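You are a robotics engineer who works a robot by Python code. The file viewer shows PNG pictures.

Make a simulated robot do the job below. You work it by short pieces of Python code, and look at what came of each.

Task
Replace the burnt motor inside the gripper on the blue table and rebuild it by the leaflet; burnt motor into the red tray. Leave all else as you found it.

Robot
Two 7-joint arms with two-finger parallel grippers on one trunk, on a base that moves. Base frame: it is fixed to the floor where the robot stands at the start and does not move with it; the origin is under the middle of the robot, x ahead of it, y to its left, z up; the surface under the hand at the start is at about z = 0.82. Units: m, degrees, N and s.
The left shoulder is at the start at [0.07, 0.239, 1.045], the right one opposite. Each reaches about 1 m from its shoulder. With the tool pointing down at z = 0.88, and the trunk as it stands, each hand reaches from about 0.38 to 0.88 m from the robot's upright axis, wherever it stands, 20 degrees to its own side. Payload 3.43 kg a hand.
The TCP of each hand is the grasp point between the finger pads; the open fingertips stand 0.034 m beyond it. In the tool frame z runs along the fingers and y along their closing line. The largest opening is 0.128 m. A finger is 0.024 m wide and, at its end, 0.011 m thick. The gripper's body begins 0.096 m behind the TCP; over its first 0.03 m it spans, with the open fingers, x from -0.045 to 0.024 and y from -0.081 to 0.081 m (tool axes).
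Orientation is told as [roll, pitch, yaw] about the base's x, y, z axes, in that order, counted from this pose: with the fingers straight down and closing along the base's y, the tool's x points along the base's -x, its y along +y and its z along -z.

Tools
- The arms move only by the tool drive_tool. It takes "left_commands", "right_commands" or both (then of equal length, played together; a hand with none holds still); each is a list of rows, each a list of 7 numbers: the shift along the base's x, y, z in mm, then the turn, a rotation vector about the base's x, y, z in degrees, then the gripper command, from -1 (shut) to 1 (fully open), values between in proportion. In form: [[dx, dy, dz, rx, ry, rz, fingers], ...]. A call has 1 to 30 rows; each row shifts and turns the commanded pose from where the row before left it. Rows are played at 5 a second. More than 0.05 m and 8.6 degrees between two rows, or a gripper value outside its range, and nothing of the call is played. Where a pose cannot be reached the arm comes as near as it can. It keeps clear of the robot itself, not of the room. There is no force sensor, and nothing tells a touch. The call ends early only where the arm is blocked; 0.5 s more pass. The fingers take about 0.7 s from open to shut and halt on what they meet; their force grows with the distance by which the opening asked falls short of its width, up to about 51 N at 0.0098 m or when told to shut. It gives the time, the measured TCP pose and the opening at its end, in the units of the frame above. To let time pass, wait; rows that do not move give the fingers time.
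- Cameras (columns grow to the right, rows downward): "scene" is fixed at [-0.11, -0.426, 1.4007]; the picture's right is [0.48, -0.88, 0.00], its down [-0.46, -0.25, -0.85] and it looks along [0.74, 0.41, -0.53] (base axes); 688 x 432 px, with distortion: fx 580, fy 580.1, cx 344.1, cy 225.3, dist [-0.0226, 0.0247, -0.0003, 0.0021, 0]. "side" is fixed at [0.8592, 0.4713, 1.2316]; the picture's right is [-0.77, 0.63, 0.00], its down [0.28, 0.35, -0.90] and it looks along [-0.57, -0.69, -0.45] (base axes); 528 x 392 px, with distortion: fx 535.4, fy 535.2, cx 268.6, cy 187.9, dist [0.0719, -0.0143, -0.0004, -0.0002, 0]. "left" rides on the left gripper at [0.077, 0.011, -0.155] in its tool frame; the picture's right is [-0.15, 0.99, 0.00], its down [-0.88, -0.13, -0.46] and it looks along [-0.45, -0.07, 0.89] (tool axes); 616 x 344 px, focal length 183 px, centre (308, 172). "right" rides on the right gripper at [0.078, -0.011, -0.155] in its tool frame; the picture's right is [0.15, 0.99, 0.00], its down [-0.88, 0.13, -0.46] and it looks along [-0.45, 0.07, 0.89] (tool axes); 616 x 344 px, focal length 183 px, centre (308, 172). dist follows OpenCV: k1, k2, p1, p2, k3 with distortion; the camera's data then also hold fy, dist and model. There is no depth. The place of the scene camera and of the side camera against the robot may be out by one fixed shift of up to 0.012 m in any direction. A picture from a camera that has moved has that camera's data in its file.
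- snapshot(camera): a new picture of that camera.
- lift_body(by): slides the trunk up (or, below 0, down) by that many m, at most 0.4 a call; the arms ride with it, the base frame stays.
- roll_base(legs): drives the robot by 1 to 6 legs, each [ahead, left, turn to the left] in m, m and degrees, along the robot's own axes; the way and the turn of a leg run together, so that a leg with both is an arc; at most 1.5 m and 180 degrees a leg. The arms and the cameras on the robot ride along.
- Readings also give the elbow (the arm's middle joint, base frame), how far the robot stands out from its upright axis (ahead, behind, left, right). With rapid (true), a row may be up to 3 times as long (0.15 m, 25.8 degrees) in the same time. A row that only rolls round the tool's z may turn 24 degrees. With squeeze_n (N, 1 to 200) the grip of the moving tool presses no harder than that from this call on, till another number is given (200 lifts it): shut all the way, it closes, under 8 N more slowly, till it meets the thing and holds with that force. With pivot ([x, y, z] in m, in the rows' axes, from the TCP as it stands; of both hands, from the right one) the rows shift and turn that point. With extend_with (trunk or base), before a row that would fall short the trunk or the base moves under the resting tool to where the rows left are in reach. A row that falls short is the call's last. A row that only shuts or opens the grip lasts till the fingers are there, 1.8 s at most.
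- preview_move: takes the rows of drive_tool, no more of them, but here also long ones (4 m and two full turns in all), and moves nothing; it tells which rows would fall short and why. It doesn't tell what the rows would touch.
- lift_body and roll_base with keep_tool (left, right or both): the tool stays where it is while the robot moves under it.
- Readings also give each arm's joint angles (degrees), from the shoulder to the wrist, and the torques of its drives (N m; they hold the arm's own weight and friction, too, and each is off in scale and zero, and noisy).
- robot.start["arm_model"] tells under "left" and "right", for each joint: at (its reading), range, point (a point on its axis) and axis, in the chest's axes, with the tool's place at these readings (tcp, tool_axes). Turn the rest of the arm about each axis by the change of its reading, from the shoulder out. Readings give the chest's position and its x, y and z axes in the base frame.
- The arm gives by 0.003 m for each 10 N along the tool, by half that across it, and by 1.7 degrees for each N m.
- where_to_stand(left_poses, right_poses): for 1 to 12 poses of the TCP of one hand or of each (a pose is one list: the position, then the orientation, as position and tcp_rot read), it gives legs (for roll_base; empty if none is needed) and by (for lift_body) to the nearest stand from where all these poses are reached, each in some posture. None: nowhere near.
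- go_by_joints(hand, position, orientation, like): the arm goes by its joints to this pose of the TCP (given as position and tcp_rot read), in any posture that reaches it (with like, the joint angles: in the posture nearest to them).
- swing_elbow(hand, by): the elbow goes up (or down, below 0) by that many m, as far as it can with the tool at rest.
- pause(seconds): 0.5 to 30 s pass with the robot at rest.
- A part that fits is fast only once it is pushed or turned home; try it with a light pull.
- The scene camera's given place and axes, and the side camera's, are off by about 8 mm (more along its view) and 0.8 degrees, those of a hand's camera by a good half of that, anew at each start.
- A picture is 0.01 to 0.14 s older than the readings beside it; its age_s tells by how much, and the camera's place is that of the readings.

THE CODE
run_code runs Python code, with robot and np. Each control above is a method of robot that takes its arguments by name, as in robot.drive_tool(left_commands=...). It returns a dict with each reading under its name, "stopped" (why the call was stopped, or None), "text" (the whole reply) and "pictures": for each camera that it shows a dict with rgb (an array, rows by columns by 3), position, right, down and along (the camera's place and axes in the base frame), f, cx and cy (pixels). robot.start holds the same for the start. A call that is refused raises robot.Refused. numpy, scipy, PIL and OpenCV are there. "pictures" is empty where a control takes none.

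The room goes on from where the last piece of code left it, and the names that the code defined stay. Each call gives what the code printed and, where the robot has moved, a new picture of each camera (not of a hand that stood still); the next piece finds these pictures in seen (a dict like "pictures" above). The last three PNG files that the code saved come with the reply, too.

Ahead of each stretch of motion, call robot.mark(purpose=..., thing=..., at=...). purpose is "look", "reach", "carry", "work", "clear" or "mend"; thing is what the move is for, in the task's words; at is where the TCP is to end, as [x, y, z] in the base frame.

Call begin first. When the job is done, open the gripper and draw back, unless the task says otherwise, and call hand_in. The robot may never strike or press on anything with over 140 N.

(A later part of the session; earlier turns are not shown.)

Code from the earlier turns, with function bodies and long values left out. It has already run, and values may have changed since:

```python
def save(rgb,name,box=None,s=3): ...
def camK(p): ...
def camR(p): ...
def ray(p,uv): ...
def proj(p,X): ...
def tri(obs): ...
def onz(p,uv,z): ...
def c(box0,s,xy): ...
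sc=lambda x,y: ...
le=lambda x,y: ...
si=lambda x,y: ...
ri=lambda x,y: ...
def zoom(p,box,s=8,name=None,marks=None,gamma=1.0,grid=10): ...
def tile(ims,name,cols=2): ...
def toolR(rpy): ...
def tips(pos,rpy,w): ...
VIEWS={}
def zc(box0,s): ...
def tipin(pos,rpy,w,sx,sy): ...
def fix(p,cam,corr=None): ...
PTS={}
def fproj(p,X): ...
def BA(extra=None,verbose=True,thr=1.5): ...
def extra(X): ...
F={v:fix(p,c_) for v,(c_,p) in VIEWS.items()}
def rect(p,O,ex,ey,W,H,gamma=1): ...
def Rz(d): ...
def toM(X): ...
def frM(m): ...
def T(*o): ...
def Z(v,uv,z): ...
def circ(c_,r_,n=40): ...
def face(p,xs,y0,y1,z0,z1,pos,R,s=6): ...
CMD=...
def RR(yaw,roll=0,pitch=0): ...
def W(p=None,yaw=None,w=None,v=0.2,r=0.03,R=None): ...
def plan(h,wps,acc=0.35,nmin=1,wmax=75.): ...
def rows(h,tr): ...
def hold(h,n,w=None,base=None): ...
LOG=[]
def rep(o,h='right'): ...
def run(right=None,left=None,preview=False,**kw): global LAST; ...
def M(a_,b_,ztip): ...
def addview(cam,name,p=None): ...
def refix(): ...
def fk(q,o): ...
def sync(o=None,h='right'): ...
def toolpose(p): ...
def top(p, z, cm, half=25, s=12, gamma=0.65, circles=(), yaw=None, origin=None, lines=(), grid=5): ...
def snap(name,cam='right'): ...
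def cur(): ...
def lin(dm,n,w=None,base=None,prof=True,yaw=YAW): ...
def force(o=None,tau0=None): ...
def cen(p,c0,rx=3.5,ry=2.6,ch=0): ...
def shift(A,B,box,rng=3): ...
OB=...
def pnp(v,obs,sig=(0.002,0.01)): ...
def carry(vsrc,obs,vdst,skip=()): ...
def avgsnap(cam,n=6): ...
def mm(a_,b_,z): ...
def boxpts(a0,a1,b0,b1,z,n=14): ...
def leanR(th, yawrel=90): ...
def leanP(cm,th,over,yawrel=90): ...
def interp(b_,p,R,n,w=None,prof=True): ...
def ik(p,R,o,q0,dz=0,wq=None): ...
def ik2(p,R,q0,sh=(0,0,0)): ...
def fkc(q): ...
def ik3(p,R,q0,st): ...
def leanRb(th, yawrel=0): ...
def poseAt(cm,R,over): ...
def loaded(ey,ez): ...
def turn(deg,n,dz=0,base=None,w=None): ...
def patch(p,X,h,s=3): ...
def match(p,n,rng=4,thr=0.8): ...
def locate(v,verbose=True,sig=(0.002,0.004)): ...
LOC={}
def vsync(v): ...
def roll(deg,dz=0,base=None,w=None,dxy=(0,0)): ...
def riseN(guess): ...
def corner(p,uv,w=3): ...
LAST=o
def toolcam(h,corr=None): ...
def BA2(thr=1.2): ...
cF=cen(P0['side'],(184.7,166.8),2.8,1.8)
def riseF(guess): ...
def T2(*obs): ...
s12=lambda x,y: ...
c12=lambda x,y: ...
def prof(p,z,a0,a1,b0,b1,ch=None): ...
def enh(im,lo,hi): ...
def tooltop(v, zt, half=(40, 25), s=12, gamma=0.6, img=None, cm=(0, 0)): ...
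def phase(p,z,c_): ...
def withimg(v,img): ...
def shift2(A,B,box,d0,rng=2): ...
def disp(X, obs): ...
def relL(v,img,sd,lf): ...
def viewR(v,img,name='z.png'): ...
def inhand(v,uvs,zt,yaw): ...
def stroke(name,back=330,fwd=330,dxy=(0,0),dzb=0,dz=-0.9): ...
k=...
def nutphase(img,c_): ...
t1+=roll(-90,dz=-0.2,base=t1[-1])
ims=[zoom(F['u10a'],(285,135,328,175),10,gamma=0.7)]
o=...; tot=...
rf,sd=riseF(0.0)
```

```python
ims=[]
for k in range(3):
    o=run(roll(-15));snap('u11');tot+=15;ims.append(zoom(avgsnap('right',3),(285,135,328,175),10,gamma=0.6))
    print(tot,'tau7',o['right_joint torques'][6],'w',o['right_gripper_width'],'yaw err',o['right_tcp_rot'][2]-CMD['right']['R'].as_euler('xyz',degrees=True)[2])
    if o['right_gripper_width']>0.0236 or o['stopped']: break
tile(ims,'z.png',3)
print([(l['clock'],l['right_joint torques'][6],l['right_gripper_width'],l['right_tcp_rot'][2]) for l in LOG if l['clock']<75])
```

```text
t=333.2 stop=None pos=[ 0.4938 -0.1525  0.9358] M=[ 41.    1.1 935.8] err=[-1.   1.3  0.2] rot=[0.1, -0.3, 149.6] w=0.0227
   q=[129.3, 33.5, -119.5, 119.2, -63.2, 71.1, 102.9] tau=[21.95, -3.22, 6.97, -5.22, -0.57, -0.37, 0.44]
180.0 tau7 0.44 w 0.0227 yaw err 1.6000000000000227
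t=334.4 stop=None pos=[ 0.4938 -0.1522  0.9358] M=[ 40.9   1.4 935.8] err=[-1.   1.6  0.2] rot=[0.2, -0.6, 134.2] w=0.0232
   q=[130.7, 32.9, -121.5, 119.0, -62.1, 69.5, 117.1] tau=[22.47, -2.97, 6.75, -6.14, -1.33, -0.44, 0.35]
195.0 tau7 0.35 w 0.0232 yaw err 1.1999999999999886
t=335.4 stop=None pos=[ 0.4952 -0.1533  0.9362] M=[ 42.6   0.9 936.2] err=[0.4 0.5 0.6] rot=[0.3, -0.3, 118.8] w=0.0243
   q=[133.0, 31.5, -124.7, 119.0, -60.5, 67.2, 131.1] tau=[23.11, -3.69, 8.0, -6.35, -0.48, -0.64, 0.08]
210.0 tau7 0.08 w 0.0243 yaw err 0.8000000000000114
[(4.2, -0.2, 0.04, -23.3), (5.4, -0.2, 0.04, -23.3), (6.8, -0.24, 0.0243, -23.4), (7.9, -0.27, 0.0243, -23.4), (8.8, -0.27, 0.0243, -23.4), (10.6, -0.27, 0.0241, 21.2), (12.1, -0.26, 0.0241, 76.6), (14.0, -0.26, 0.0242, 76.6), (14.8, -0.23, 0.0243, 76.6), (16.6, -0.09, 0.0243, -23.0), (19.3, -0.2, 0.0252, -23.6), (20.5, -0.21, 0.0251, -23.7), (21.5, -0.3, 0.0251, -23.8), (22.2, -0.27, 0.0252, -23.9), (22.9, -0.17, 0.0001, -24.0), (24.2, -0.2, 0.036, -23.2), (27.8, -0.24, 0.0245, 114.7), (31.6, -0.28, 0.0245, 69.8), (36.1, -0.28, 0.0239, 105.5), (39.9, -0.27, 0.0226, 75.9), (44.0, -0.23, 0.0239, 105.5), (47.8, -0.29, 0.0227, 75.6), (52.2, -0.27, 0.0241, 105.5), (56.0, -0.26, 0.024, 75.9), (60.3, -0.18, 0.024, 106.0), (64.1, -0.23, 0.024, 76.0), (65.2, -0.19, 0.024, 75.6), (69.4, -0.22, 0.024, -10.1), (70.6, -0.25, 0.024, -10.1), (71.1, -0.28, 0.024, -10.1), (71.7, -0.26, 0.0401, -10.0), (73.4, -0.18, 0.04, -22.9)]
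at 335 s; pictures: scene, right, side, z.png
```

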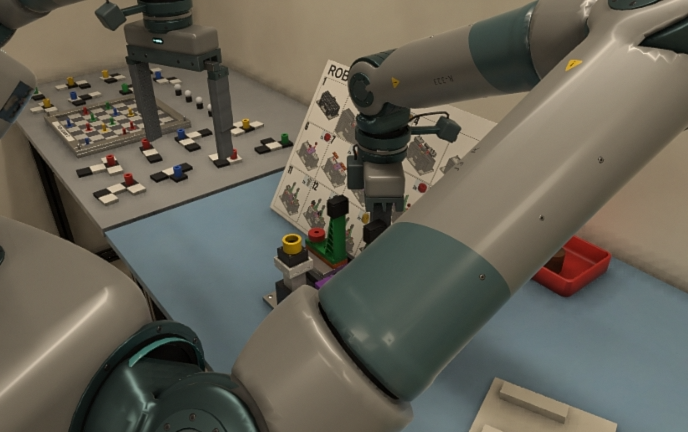

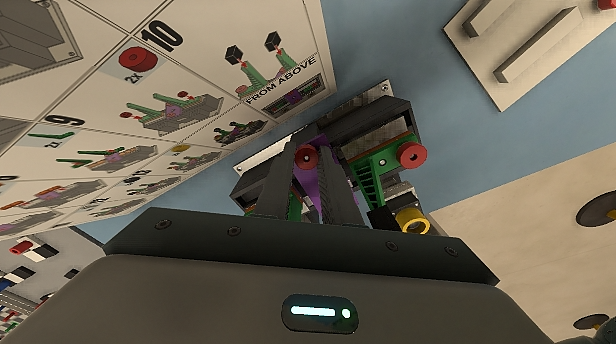

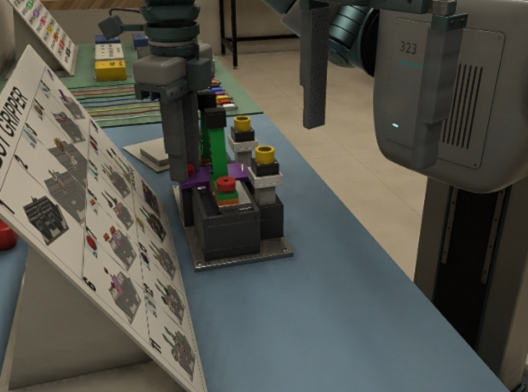

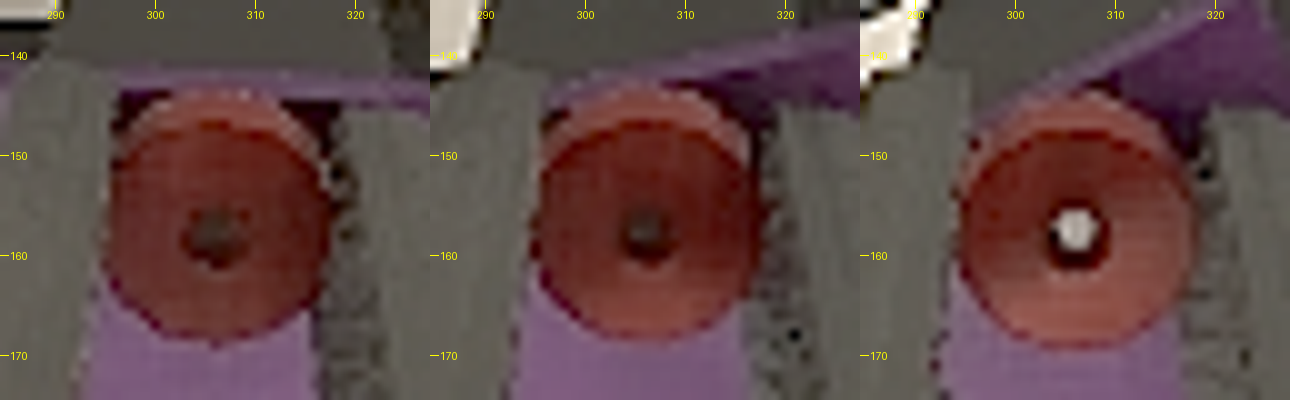

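```python
T0=np.array(LAST['right_joint torques']);Ua=avgsnap('right',3);SDa=avgsnap('side')
o=run(lin([0,0,5],2));print('pull',force(tau0=T0));Ub=avgsnap('right',3);SDb=avgsnap('side')
print('bridge in hand picture',shift(Ua,Ub,(296,170,322,210)),'nut',shift(Ua,Ub,(297,146,316,168)),'hand in side',shift(SDa,SDb,(140,60,205,100)))
robot.mark(purpose='clear',thing='thumb nut on the far stud',at=M(42.5,0.6,950).tolist())
t1=lin([0,0,-3],1,w=0.020);o=run(t1+hold('right',1,0.034,t1[-1]))
c0=cur();PN1=np.array([0.3248,-0.4755,0.863]);y0=CMD['right']['R'].as_euler('xyz',degrees=True)[2];print(y0)
tr=plan('right',[W(M(c0[0],c0[1],925),y0,v=0.08,r=0.0),W(M(c0[0]+2,c0[1],950),y0+10,v=0.12,r=0.012),W(M(62,-35,952),y0+25,v=0.18,r=0.02),W(M(66,-150,952),y0+65,v=0.2,r=0.04),W([PN1[0],PN1[1],0.945],-105,v=0.2,r=0.04),W(PN1,-100,v=0.11)])
for t in tr: t['w']=0.034
for t in tr: print((toM(t['p'])*1000-[0,0,34]).round(1),t['R'].as_euler('xyz',degrees=True)[2].round(1))
print(run(tr,preview=True))
```

```text
t=336.0 stop=None pos=[ 0.4952 -0.1533  0.9362] M=[ 42.6   0.9 936.2] err=[ 0.4  0.5 -4.4] rot=[0.4, -0.2, 118.7] w=0.0243
   q=[133.2, 31.5, -124.7, 119.1, -60.4, 67.2, 131.5] tau=[28.47, -1.92, 11.61, -6.57, -0.2, -0.44, 0.09]
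pull [-1.5 -1.2 12.9]
bridge in hand picture [ 0.41 -0.01] nut [-0. -0.] hand in side [-0.27  0.01]
t=337.2 stop=None pos=[ 0.4964 -0.1532  0.9379] M=[ 43.7   1.5 937.9] err=[1.6 0.6 0.3] rot=[0.0, 0.0, 118.3] w=0.0344
   q=[133.4, 31.5, -124.7, 119.2, -60.7, 67.0, 132.1] tau=[22.47, -2.52, 8.08, -4.48, 0.09, 0.08, -0.25]
117.99999999999999
[ 42.4   0.3 910.1] 118.0
[ 42.4   0.3 925.4] 118.2
[ 44.3  -0.5 943.7] 125.8
[ 51.1 -13.2 950.8] 133.7
[ 59.1 -32.2 951.7] 141.7
[ 62.6 -53.8 952. ] 149.5
[ 63.4 -76.6 952. ] 157.5
[ 64.2 -99.3 952. ] 165.4
[  64.8 -122.1  951.8] 173.3
[  63.8 -144.6  950.6] -178.8
[  60.8 -167.9  948. ] -170.9
[  55.8 -191.4  944. ] -163.0
[  50.  -214.8  939.5] -155.0
[  44.2 -238.2  935. ] -147.1
[  38.5 -261.5  930.5] -139.2
[  32.7 -284.9  926. ] -131.3
[  26.9 -308.3  921.4] -123.3
[  21.2 -331.3  916.6] -115.4
[  16.9 -348.8  907.1] -107.5
[  14.5 -358.4  893.4] -104.1
[  13.6 -362.3  875.4] -102.8
[  13.5 -362.4  854.2] -101.5
[  13.5 -362.4  835.5] -100.4
[  13.5 -362.4  829. ] -100.0
every row is in reach
at 337 s; pictures: scene, right, side
```

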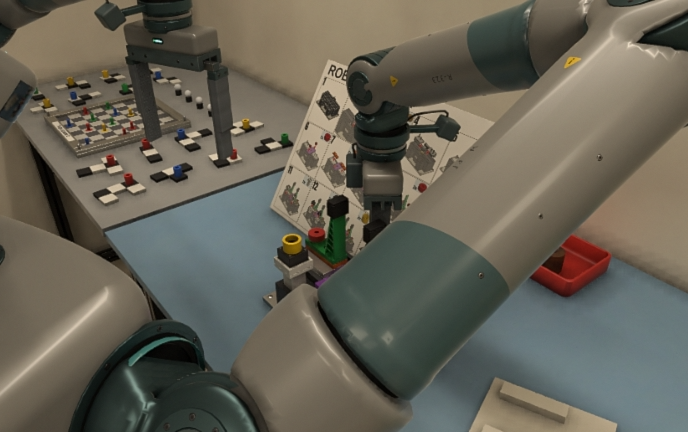

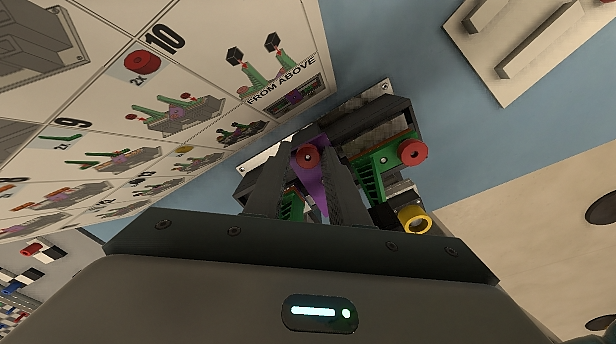

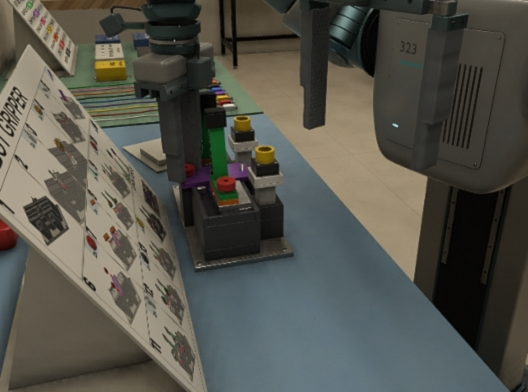

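```python
robot.mark(purpose='reach',thing='thumb nut for the near stud',at=[0.3248,-0.4755,0.861])
o=run(tr);p=snap('v1');tp=toolpose(VIEWS['v1'][1])[0];print(tp)
V1=avgsnap('right');rf,SD18=riseF(0);print('far nut height against first',rf,cen(SD18,cF,2.8,1.8),cen(F['side0'],cF,2.8,1.8),shift(F['side0'],SD18,(175,161,195,178)))
tile([zoom(V1,(275,128,340,178),12,gamma=0.7),zoom(SD18,(165,145,255,200),9,gamma=0.6)],'z.png',2)
```

```text
t=343.2 stop=None pos=[ 0.3255 -0.4749  0.863 ] M=[  14.  -361.6  863. ] err=[0.7 0.6 0. ] rot=[-0.1, 0.2, -100.3] w=0.0344
   q=[131.3, 97.1, -115.7, 137.1, -81.7, 103.8, -37.6] tau=[6.58, -13.9, 7.9, -1.0, 0.03, -0.13, -0.19]
[ 0.3259 -0.4753  0.8642]
far nut height against first -0.02 [184.9  166.64] [184.92 166.63] [-0.15  0.14]
at 343 s; pictures: scene, right, side, z.png
```

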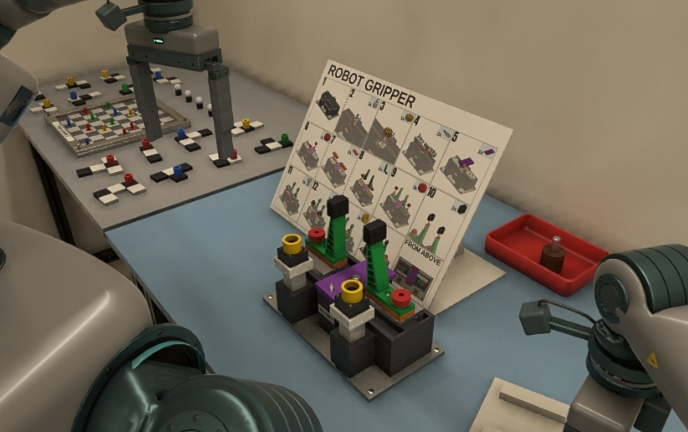

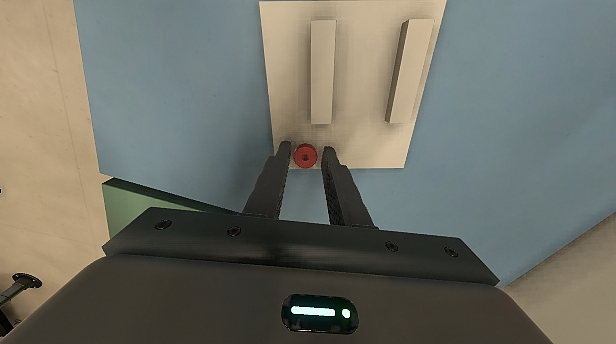

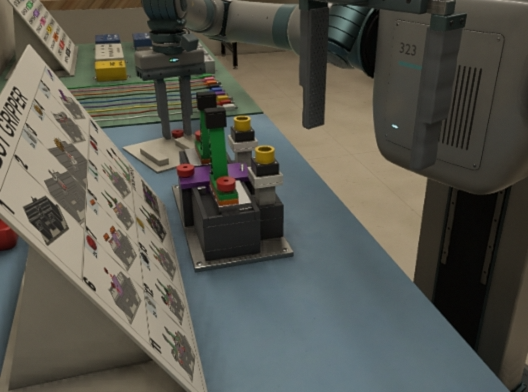

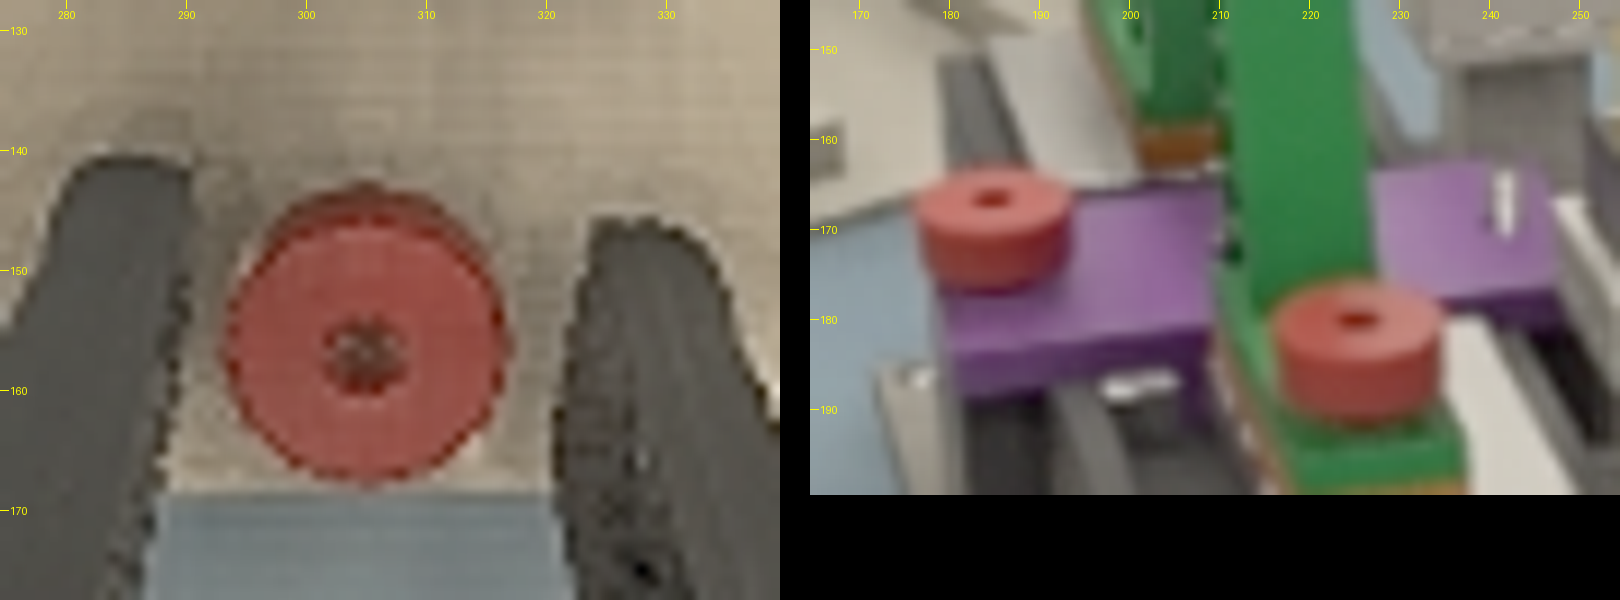

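```python
X=onz(F['v1'],(305.1,156.9),0.8375);d=np.r_[(X-tp)[:2]*0.8,0.8603-tp[2]];print(X,d)
t1=lin(d*1000,2,yaw=0,w=0.030)
o=run(t1+hold('right',1,0.0,t1[-1]));p=snap('v2');V2=avgsnap('right');print(toolpose(VIEWS['v2'][1])[0])
p0=CMD['right']['p'];YS=70
tr=plan('right',[W([p0[0],p0[1],0.93],-95,v=0.15,r=0.04),W(M(-30,-200,995),-30,v=0.22,r=0.04),W(M(-62,-60,995),30,v=0.18,r=0.025),W(M(-45,0.8,990),55,v=0.14,r=0.015),W(M(-41.3,0.8,945),YS,v=0.12,r=0.0),W(M(-41.3,0.8,914),YS,v=0.06)])
print(len(tr),run(tr,preview=True))
for t in tr: print((toM(t['p'])*1000-[0,0,34]).round(1),t['R'].as_euler('xyz',degrees=True)[2].round(1))
zoom(V2,(280,132,335,178),14,'z.png',gamma=0.7)
```

```text
[ 0.325  -0.4756  0.8375] [-0.0007 -0.0003 -0.0039]
t=344.4 stop=None pos=[ 0.3253 -0.4751  0.8589] M=[  13.8 -361.8  858.9] err=[ 1.2  0.7 -0.2] rot=[-0.1, -0.1, -99.7] w=0.0241
   q=[130.9, 97.3, -115.9, 137.1, -82.3, 103.5, -38.3] tau=[6.66, -13.85, 8.16, -1.3, 0.05, -0.05, -0.22]
[ 0.3254 -0.476   0.8607]
27 every row is in reach
[  13. -363.  832.] -99.5
[  13.  -363.   852.9] -98.0
[  12.  -359.3  880.4] -95.9
[   9.2 -348.5  900.1] -90.8
[   4.8 -331.9  914.8] -82.6
[  -0.6 -311.4  927.3] -74.4
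[  -6.  -290.9  939.8] -66.3
[ -11.4 -270.5  952.2] -58.1
[ -16.8 -250.   964.6] -49.9
[ -22.2 -229.5  977. ] -41.8
[ -27.6 -208.3  986.8] -33.6
[ -32.3 -189.3  992.2] -25.7
[ -36.6 -170.9  994.7] -17.6
[ -41.  -151.9  995. ] -9.4
[ -45.3 -132.9  995. ] -1.2
[ -49.7 -113.8  995. ] 6.9
[-54.1 -94.8 995. ] 15.1
[-58.  -75.7 994.9] 23.3
[-58.8 -56.6 994.4] 31.4
[-55.5 -36.7 993.1] 39.6
[-49.9 -16.8 991.4] 47.8
[-45.3  -1.7 985.2] 55.8
[-42.8   0.8 963.8] 63.7
[-41.3   0.8 944.7] 70.0
[-41.3   0.8 932.8] 70.0
[-41.3   0.8 920.8] 70.0
[-41.3   0.8 914. ] 70.0
at 344 s; pictures: scene, right, side, z.png
```

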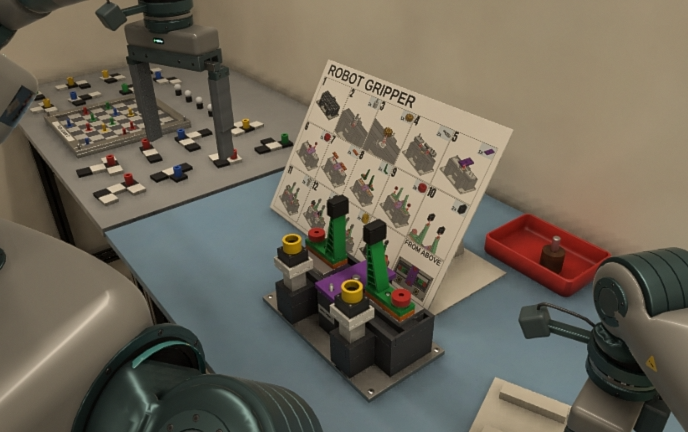

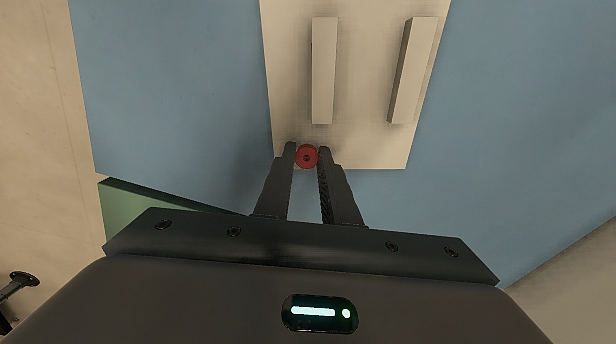

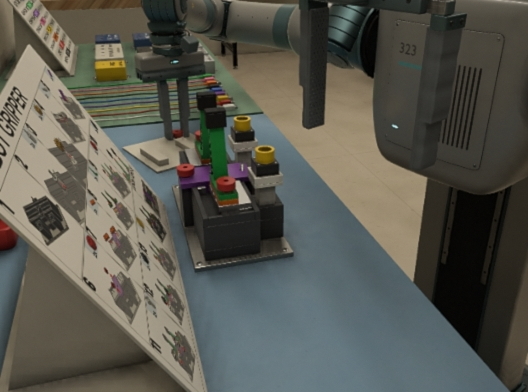

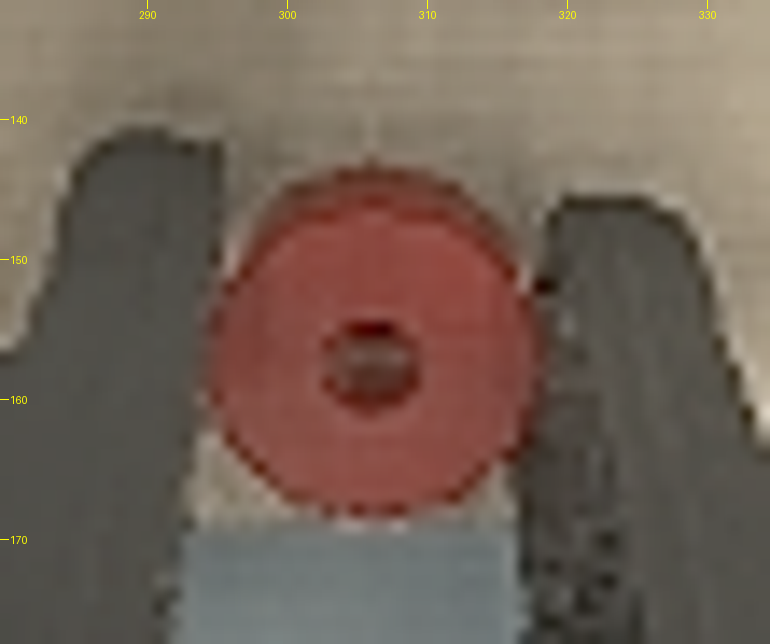

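```python
robot.mark(purpose='carry',thing='thumb nut: onto the near stud',at=M(-41.3,0.8,908).tolist())
o=run(tr);p=snap('v3');r=locate('v3');print(list(OB['v3']),toM(toolpose(VIEWS['v3'][1])[0])*1000-[0,0,34]);TV=np.array(LAST['right_joint torques'])
V3=avgsnap('right');SDV3=avgsnap('side');LV3=avgsnap('left');SCV3=avgsnap('scene')
h=cen(V3,(306,157.7),4.5,4.5);print('hole',h,inhand('v3',[h],11.3,0))
hs=cen(SDV3,(241.5,152.4),2.8,1.8);print('side hole',hs)
XN0=mm(-41.3,0.8,914.5);print('expected for 12.5 rise',np.array([241.7,160.22])+fproj(SDV3,(XN0+[0,0,0.0125])[None])[0]-fproj(SDV3,XN0[None])[0])
print(o['text'].split('right joints allow')[1][:60])
tile([zoom(V3,(280,125,345,178),12,gamma=0.7,marks=[fproj(LOC['v3'][0],PTS['studN'][None])[0]]),zoom(F['n1_up'],(280,125,345,178),12,gamma=0.7),zoom(SDV3,(210,135,275,188),12,gamma=0.6),zoom(SCV3,(300,255,365,308),12,gamma=0.6)],'z.png',2)
```

```text
t=350.8 stop=None pos=[ 0.4223 -0.1197  0.9462] M=[-37.6   3.  946.2] err=[ 4.2  0.5 -1.8] rot=[0.0, 0.0, 70.3] w=0.0241
   q=[113.0, 34.7, -91.5, 129.8, -68.2, 87.0, -156.0] tau=[22.96, -1.01, 8.59, -3.37, 0.06, 0.07, -0.26]
v3 tips [-38.5   2.4 913.2] rpy [ 0.    0.01 70.27] rms 0.26 7 | minus cmd [ 2.8  1.6 -0.8]
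['yelR', 'cR1', 'cR4', 'cL2', 'scNR', 'plNR', 'cR2'] [-39.2143   5.0365 912.7114]
hole [306.12 157.79] [[0.22 0.25]]
side hole [240.03 154.19]
expected for 12.5 rise [241.4261 152.4083]
 a turn about the tool's z of: [360.0, -20.0]
trunk travel l
at 351 s; pictures: scene, right, side, z.png
```

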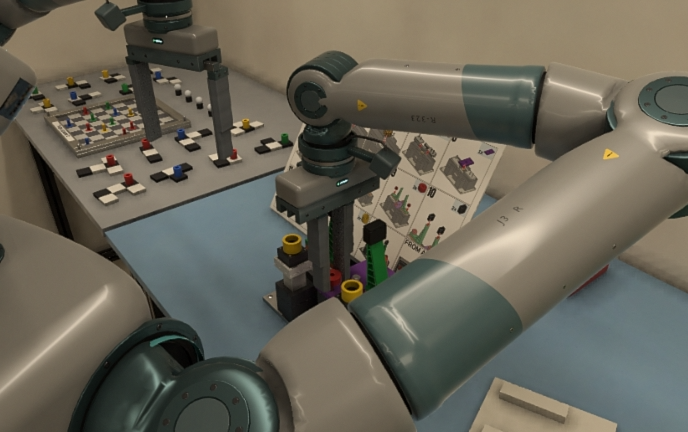

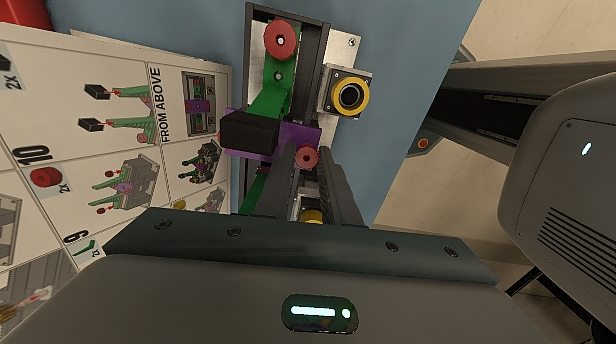

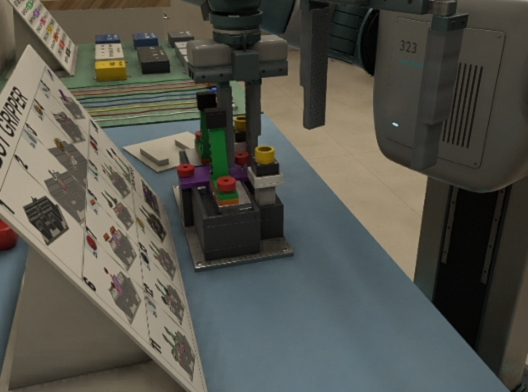

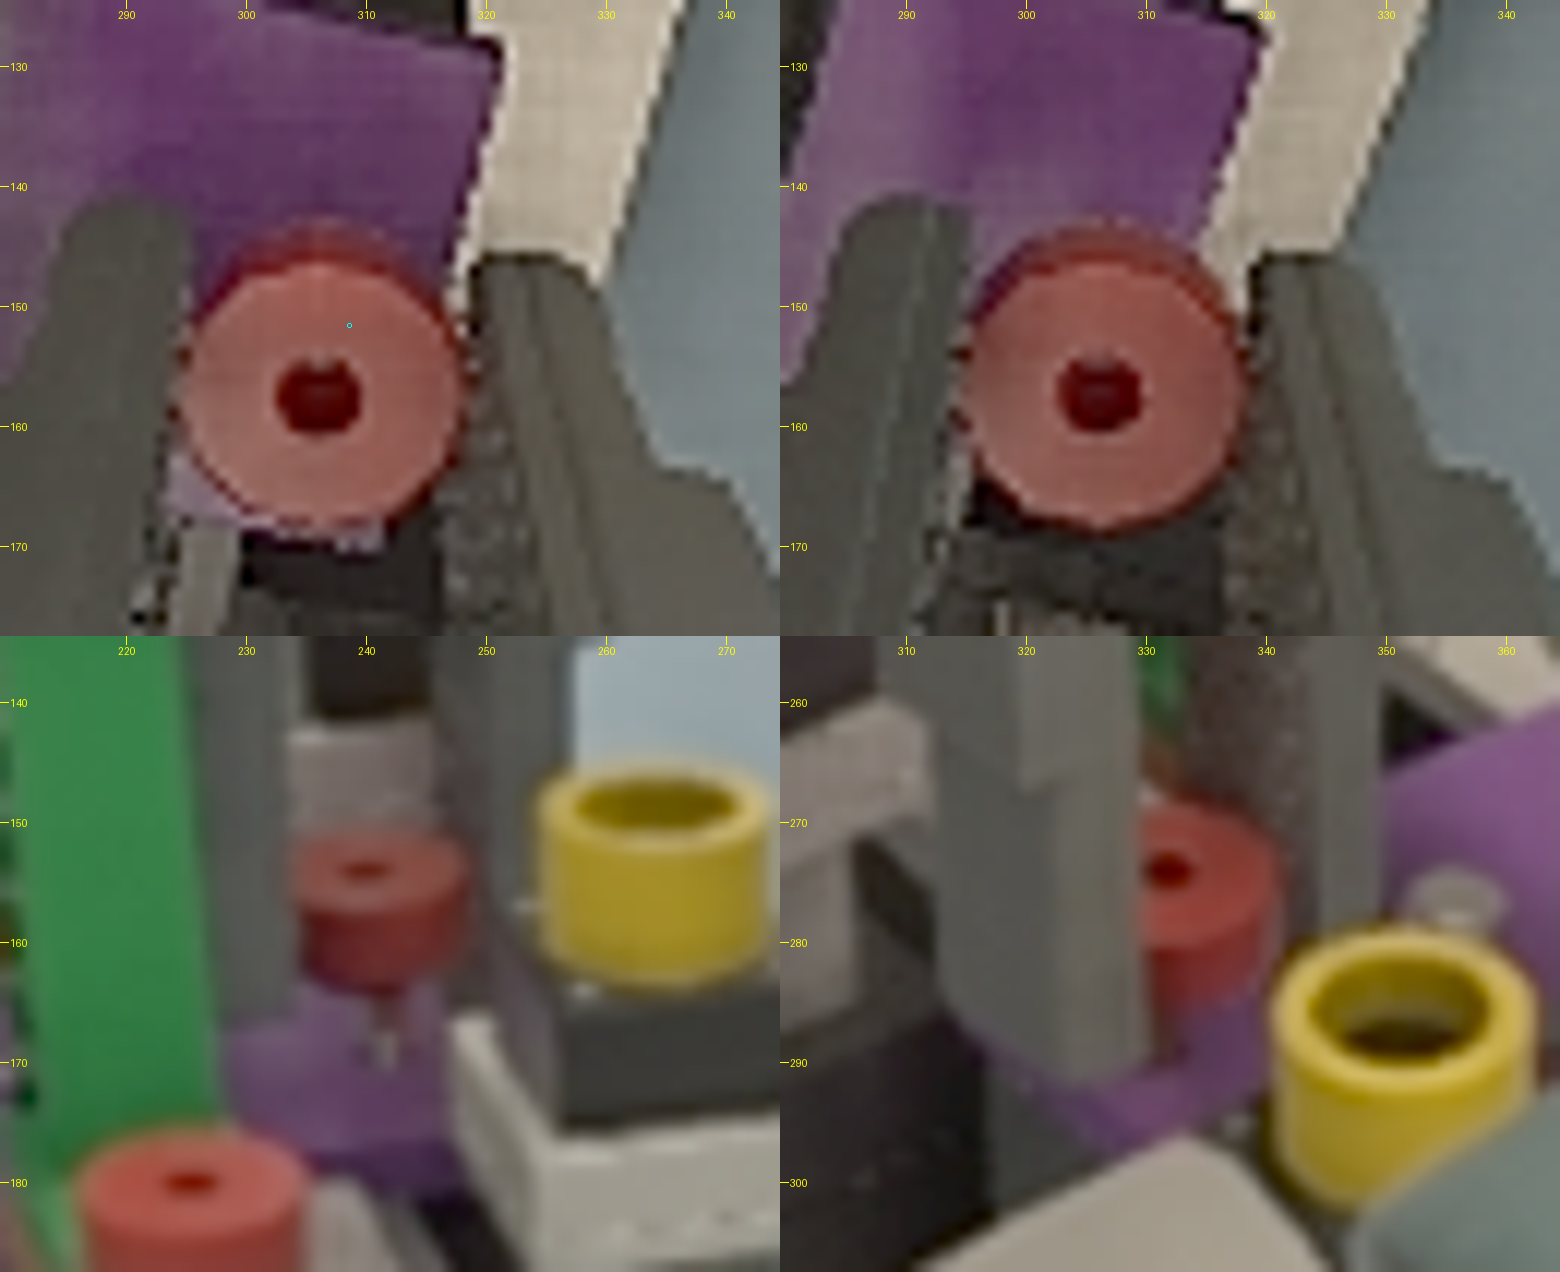

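```python
o=run(lin([-2.5,-1.2,0.3],2));p=snap('v4');r=locate('v4');print(force(tau0=TV))
SDV4=avgsnap('side');hs=cen(SDV4,(241.5,153.4),2.8,1.8);print('side hole',hs)
V4=avgsnap('right');print('in hand',shift(V3,V4,(297,146,316,168)))
tile([zoom(V4,(280,125,345,178),12,gamma=0.7,marks=[fproj(LOC['v4'][0],PTS['studN'][None])[0]]),zoom(SDV4,(210,135,275,188),12,gamma=0.6)],'z.png',2)
```

```text
t=351.6 stop=None pos=[ 0.4185 -0.1198  0.9469] M=[-41.1   1.4 946.9] err=[ 3.2  0.5 -1.4] rot=[0.0, 0.0, 70.3] w=0.0241
   q=[113.1, 34.8, -91.4, 130.3, -68.1, 86.9, -155.6] tau=[23.16, -1.37, 8.76, -3.04, 0.1, 0.01, -0.2]
v4 tips [-40.8   0.7 913.2] rpy [-0.03  0.01 70.27] rms 0.21 7 | minus cmd [ 3.   1.1 -1.1]
[-0.4  0.1  0.3]
side hole [241.03 153.35]
in hand [-0.05  0.01]
at 352 s; pictures: scene, right, side, z.png
```

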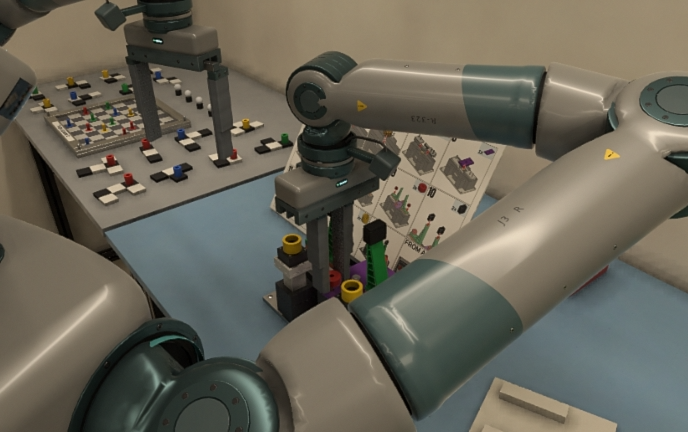

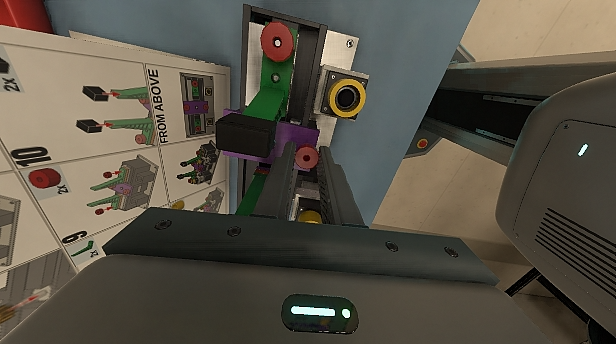

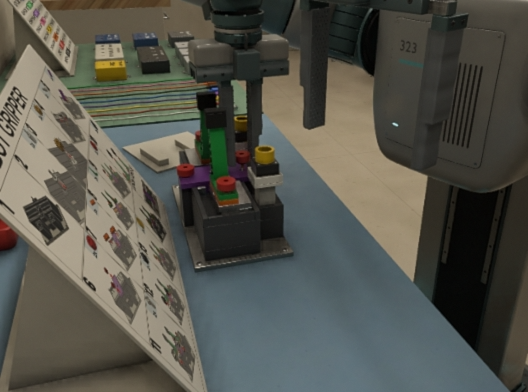

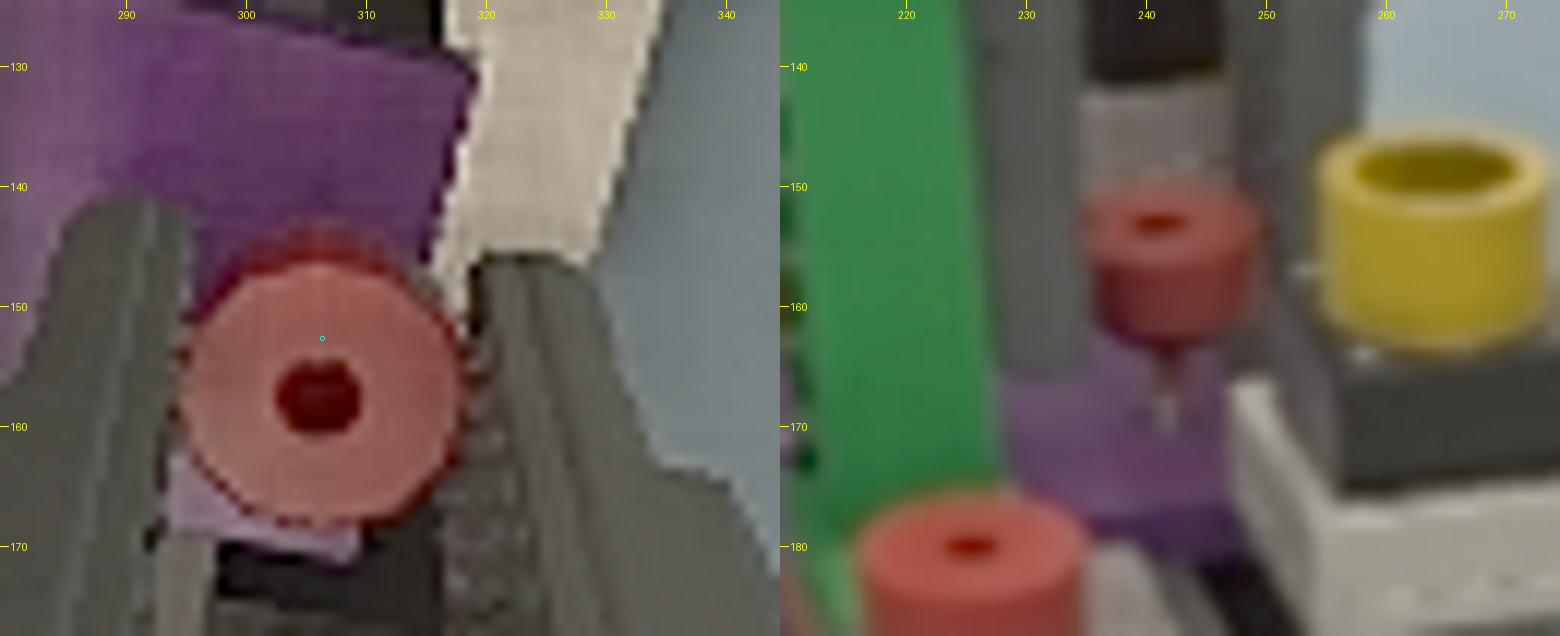

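```python
print(cur())
print(force(tau0=TV))
```

```text
[-43.8  -0.4 914.3]
[-0.4  0.1  0.3]
at 352 s; pictures: none, as the robot has not moved
```

```python
robot.mark(purpose='carry',thing='thumb nut: onto the near stud',at=[float(x) for x in M(-41.5,0.8,904)])
t=lin([-0.4,0.3,-6.3],4)
o=run(t);print(cur(),force(tau0=TV))
snap('nn1');print(locate('nn1'))
r=riseN(8);print(r[:2])
```

```text
t=352.8 stop=None pos=[ 0.4186 -0.119   0.9409] M=[-41.3   2.1 940.9] err=[ 3.5  0.9 -1.1] rot=[0.0, 0.0, 70.3] w=0.0241
   q=[112.5, 34.8, -91.6, 130.7, -68.9, 86.6, -155.2] tau=[22.1, -1.06, 8.12, -2.65, 0.27, 0.11, -0.26]
[-44.2  -0.1 908. ] [-0.7 -0.6 -2. ]
nn1 tips [-41.4   1.2 907.5] rpy [-0.01  0.02 70.32] rms 0.22 7 | minus cmd [ 2.8  1.3 -0.5]
({'position': array([ 0.4022, -0.1934,  1.0933]), 'right': array([-0.9794,  0.2017,  0.008 ]), 'down': array([0.1822, 0.8662, 0.4653]), 'along': array([ 0.0869,  0.4572, -0.8851]), 'f': 182.8, 'cx': 308.0, 'cy': 172.0, 'age_s': 0.13, 'rgb': array([[[152,  49,  40],
        [136,  36,  28],
        [135,  38,  31],
        ...,
        [202, 177, 144],
        [202, 177, 144],
        [202, 176, 143]],

       [[155,  53,  44],
        [143,  43,  35],
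        [137,  40,  32],
        ...,
        [200, 175, 142],
        [200, 174, 142],
        [200, 175, 142]],

       [[163,  62,  53],
        [148,  47,  39],
        [135,  37,  29],
        ...,
        [200, 175, 142],
        [198, 172, 140],
        [200, 175, 142]],

       ...,

       [[118, 106,  88],
        [110,  99,  81],
        [101,  92,  76],
        ...,
        [  0,   0,   0],
        [  2,   2,   1],
        [  1,   0,   0]],

       [[112, 101,  84],
        [103,  92,  77],
        [ 96,  87,  73],
        ...,
        [  3,   3,   3],
        [  2,   2,   2],
        [  1,   1,   0]],

       [[104,  93,  77],
        [ 95,  85,  71],
        [ 92,  83,  70],
        ...,
        [  1,   0,   0],
        [  2,   1,   1],
        [  1,   1,   1]]], shape=(344, 616, 3), dtype=uint8)}, array([ 0.4182, -0.1198,  0.9415]), array([-0.0073,  0.021 , 70.3198]))
(np.float64(5.81), np.float64(4.98))
at 353 s; pictures: scene, right, side
```

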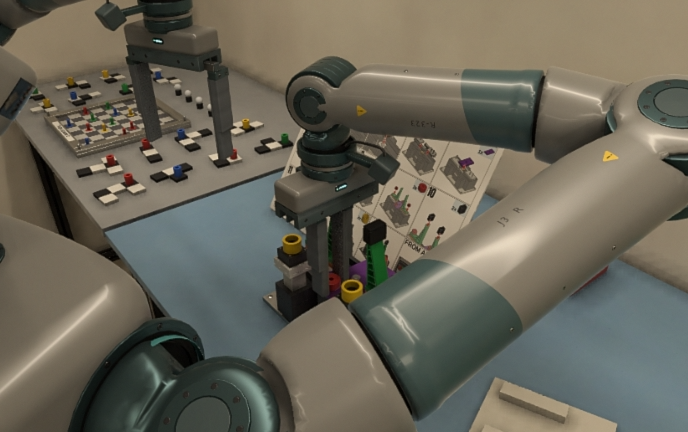

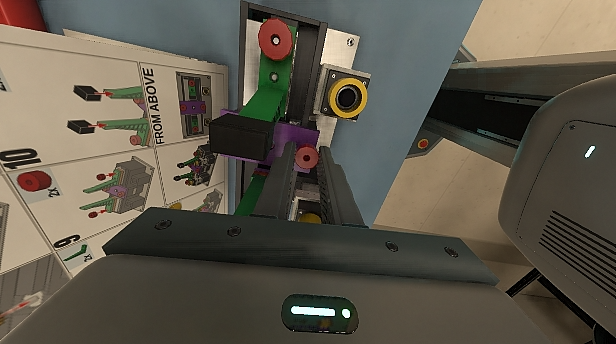

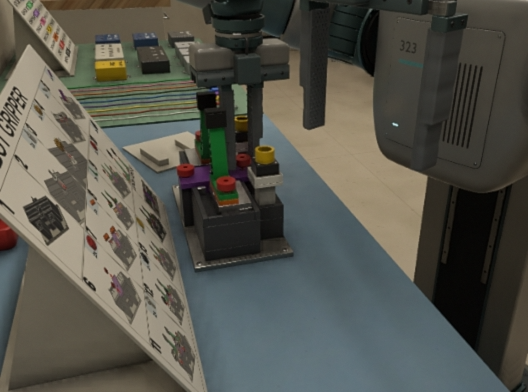

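```python
for g in (3.5,4.5,5.5):
    r=riseN(g);print(g,r[:2])
q=F['nn1'];print(cen(q,(306,157.7),4.5,4.5))
```

```text
3.5 (np.float64(5.81), np.float64(4.98))
4.5 (np.float64(5.82), np.float64(4.97))
5.5 (np.float64(5.81), np.float64(5.0))
[306.18 157.75]
at 353 s; pictures: none, as the robot has not moved
```

```python
r=riseN(5)
tile([zoom(F['side0'],(215,135,275,185),12),zoom(r[2],(215,135,275,185),12),zoom(F['scene0'],(305,255,365,305),12),zoom(r[3],(305,255,365,305),12)],'a.png',2)
zoom(F['nn1'],(270,125,345,190),12,'b.png')
```

```text
at 353 s; pictures: a.png, b.png
```

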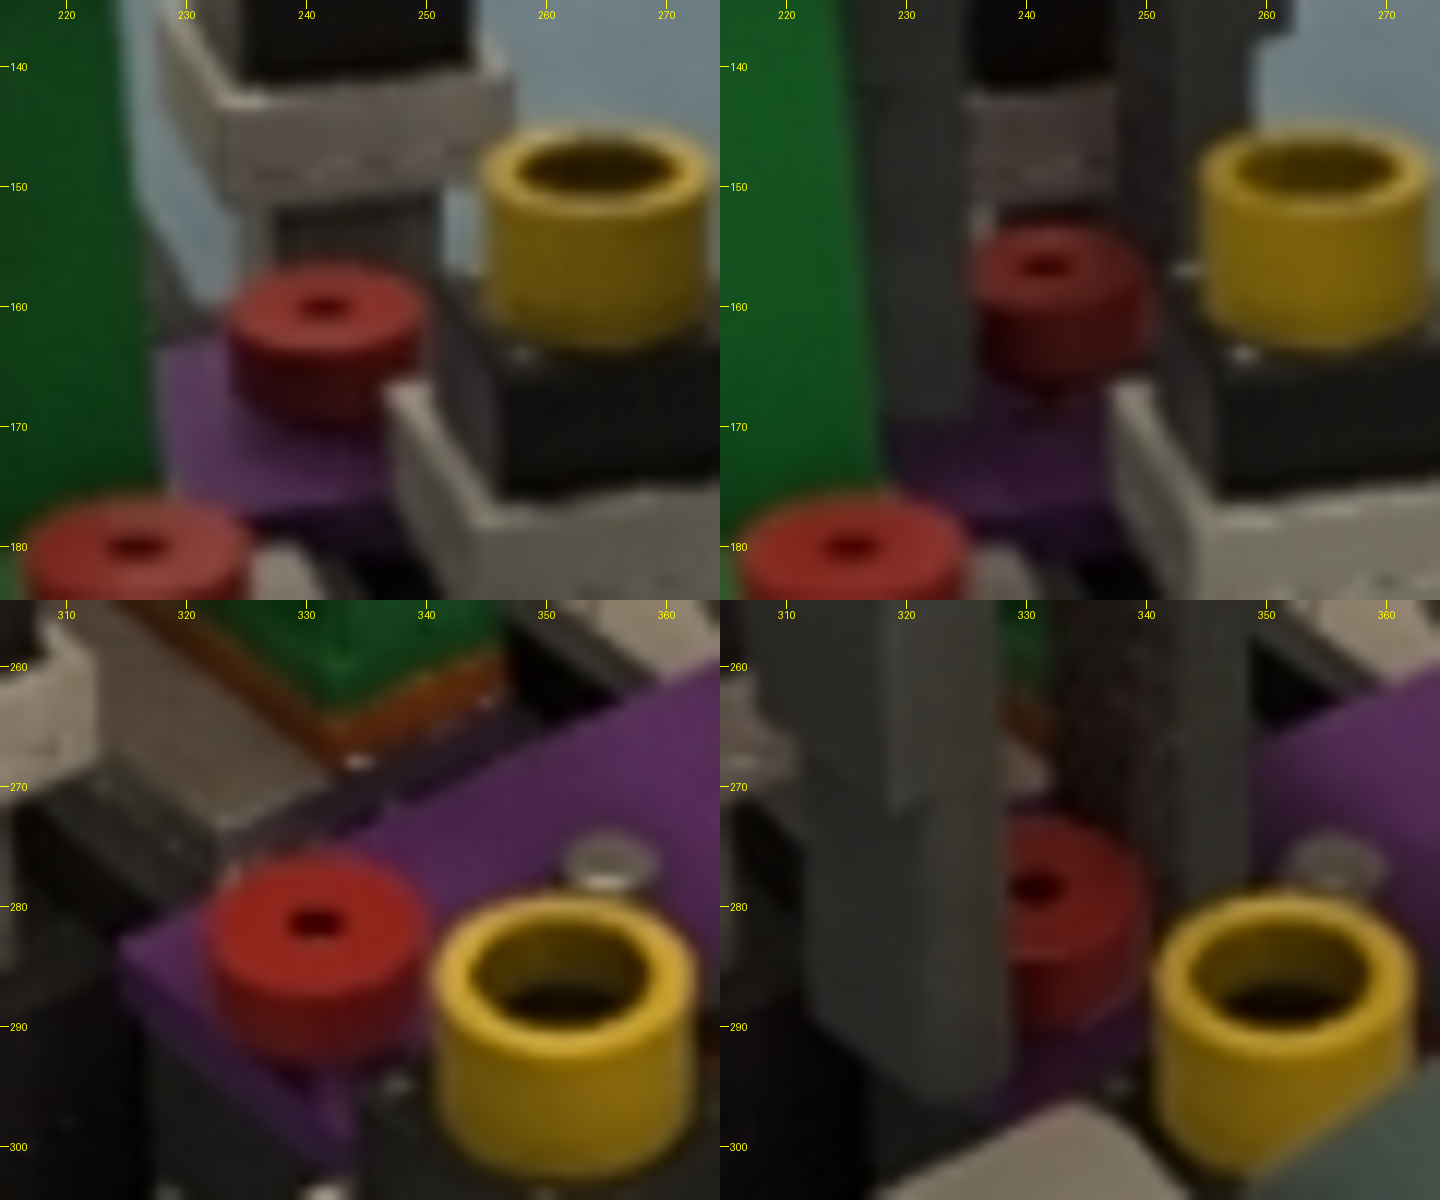

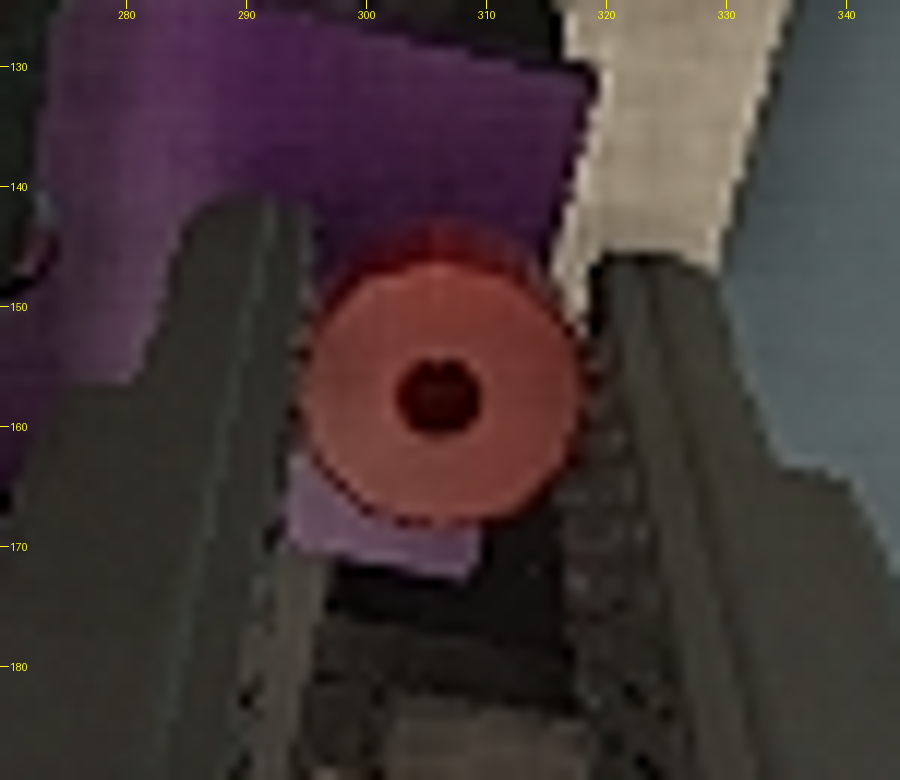

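```python
o=run(lin([0.2,0,-2.5],2));print(cur(),force(tau0=TV))
snap('nn2');_=locate('nn2')
r=riseN(4);print(r[:2]);print(cen(F['nn2'],(306,157.7),4.5,4.5))
```

```text
t=353.5 stop=None pos=[ 0.4187 -0.1194  0.9399] M=[-41.1   1.8 939.9] err=[3.5 0.6 0.4] rot=[-0.3, -0.2, 70.2] w=0.0241
   q=[112.4, 34.8, -91.6, 130.8, -69.2, 86.6, -155.1] tau=[20.4, -1.32, 7.13, -1.47, 0.7, 0.24, -0.24]
[-44.   -0.1 905.5] [-2.1 -1.9 -5.8]
nn2 tips [-41.3   1.4 906.5] rpy [-0.12 -0.19 70.33] rms 0.26 7 | minus cmd [2.7 1.5 1. ]
(np.float64(4.05), np.float64(3.98))
[306.11 157.73]
at 353 s; pictures: scene, side
```

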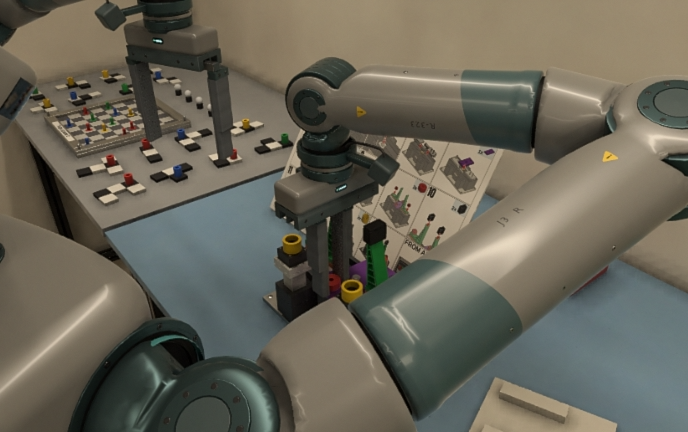

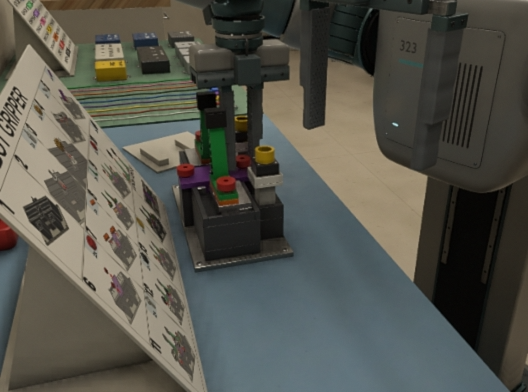

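```python
t=roll(-330,dz=-0.9,dxy=(1.5,0.6))
print(run(t,preview=True))
print(robot.start['arm_model']['right'] if False else '')
```

```text
every row is in reach
at 353 s; pictures: scene, side
```

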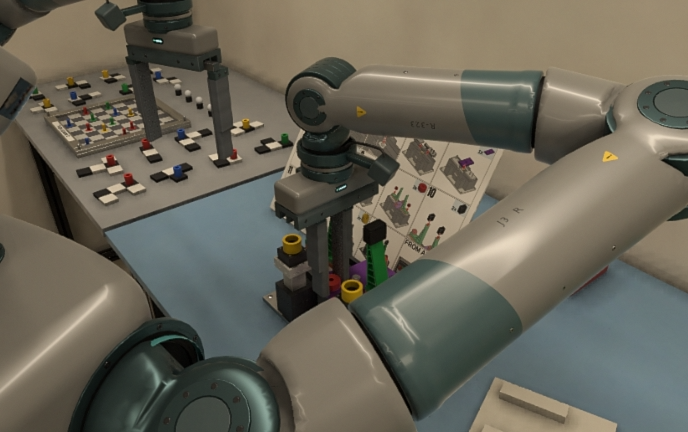

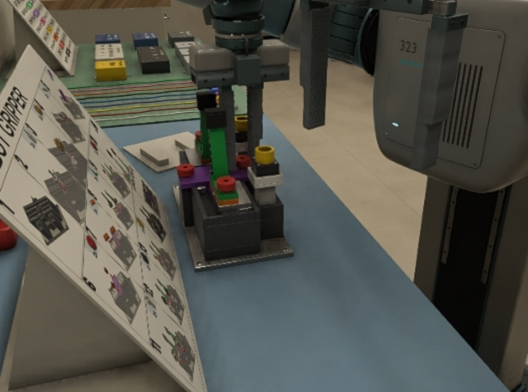

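```python
robot.mark(purpose='work',thing='thumb nut: screw it down on the near stud',at=[float(x) for x in M(-41.5,0.8,903)])
o=run(t);print(cur(),force(tau0=TV))
snap('ns1');_=locate('ns1')
r=riseN(3);print(r[:2]);print(cen(F['ns1'],(306,157.7),4.5,4.5))
```

```text
t=357.0 stop=None pos=[ 0.4181 -0.1205  0.9381] M=[-41.2   0.6 938.1] err=[ 1.2 -0.5 -0.5] rot=[-0.1, -0.1, 99.7] w=0.0227
   q=[154.2, 13.2, -145.1, 130.7, -39.6, 40.9, 140.6] tau=[15.86, -0.68, 3.9, -5.23, 0.13, -0.77, -0.17]
[-42.5   0.5 904.6] [  4.1   3.5 -18.2]
ns1 tips [-40.3   0.4 905.7] rpy [ -0.02  -0.07 100.06] rms 0.28 5 | minus cmd [ 2.2 -0.1  1.1]
(np.float64(3.05), np.float64(5.26))
[306.2  159.69]
at 357 s; pictures: scene, right, side
```

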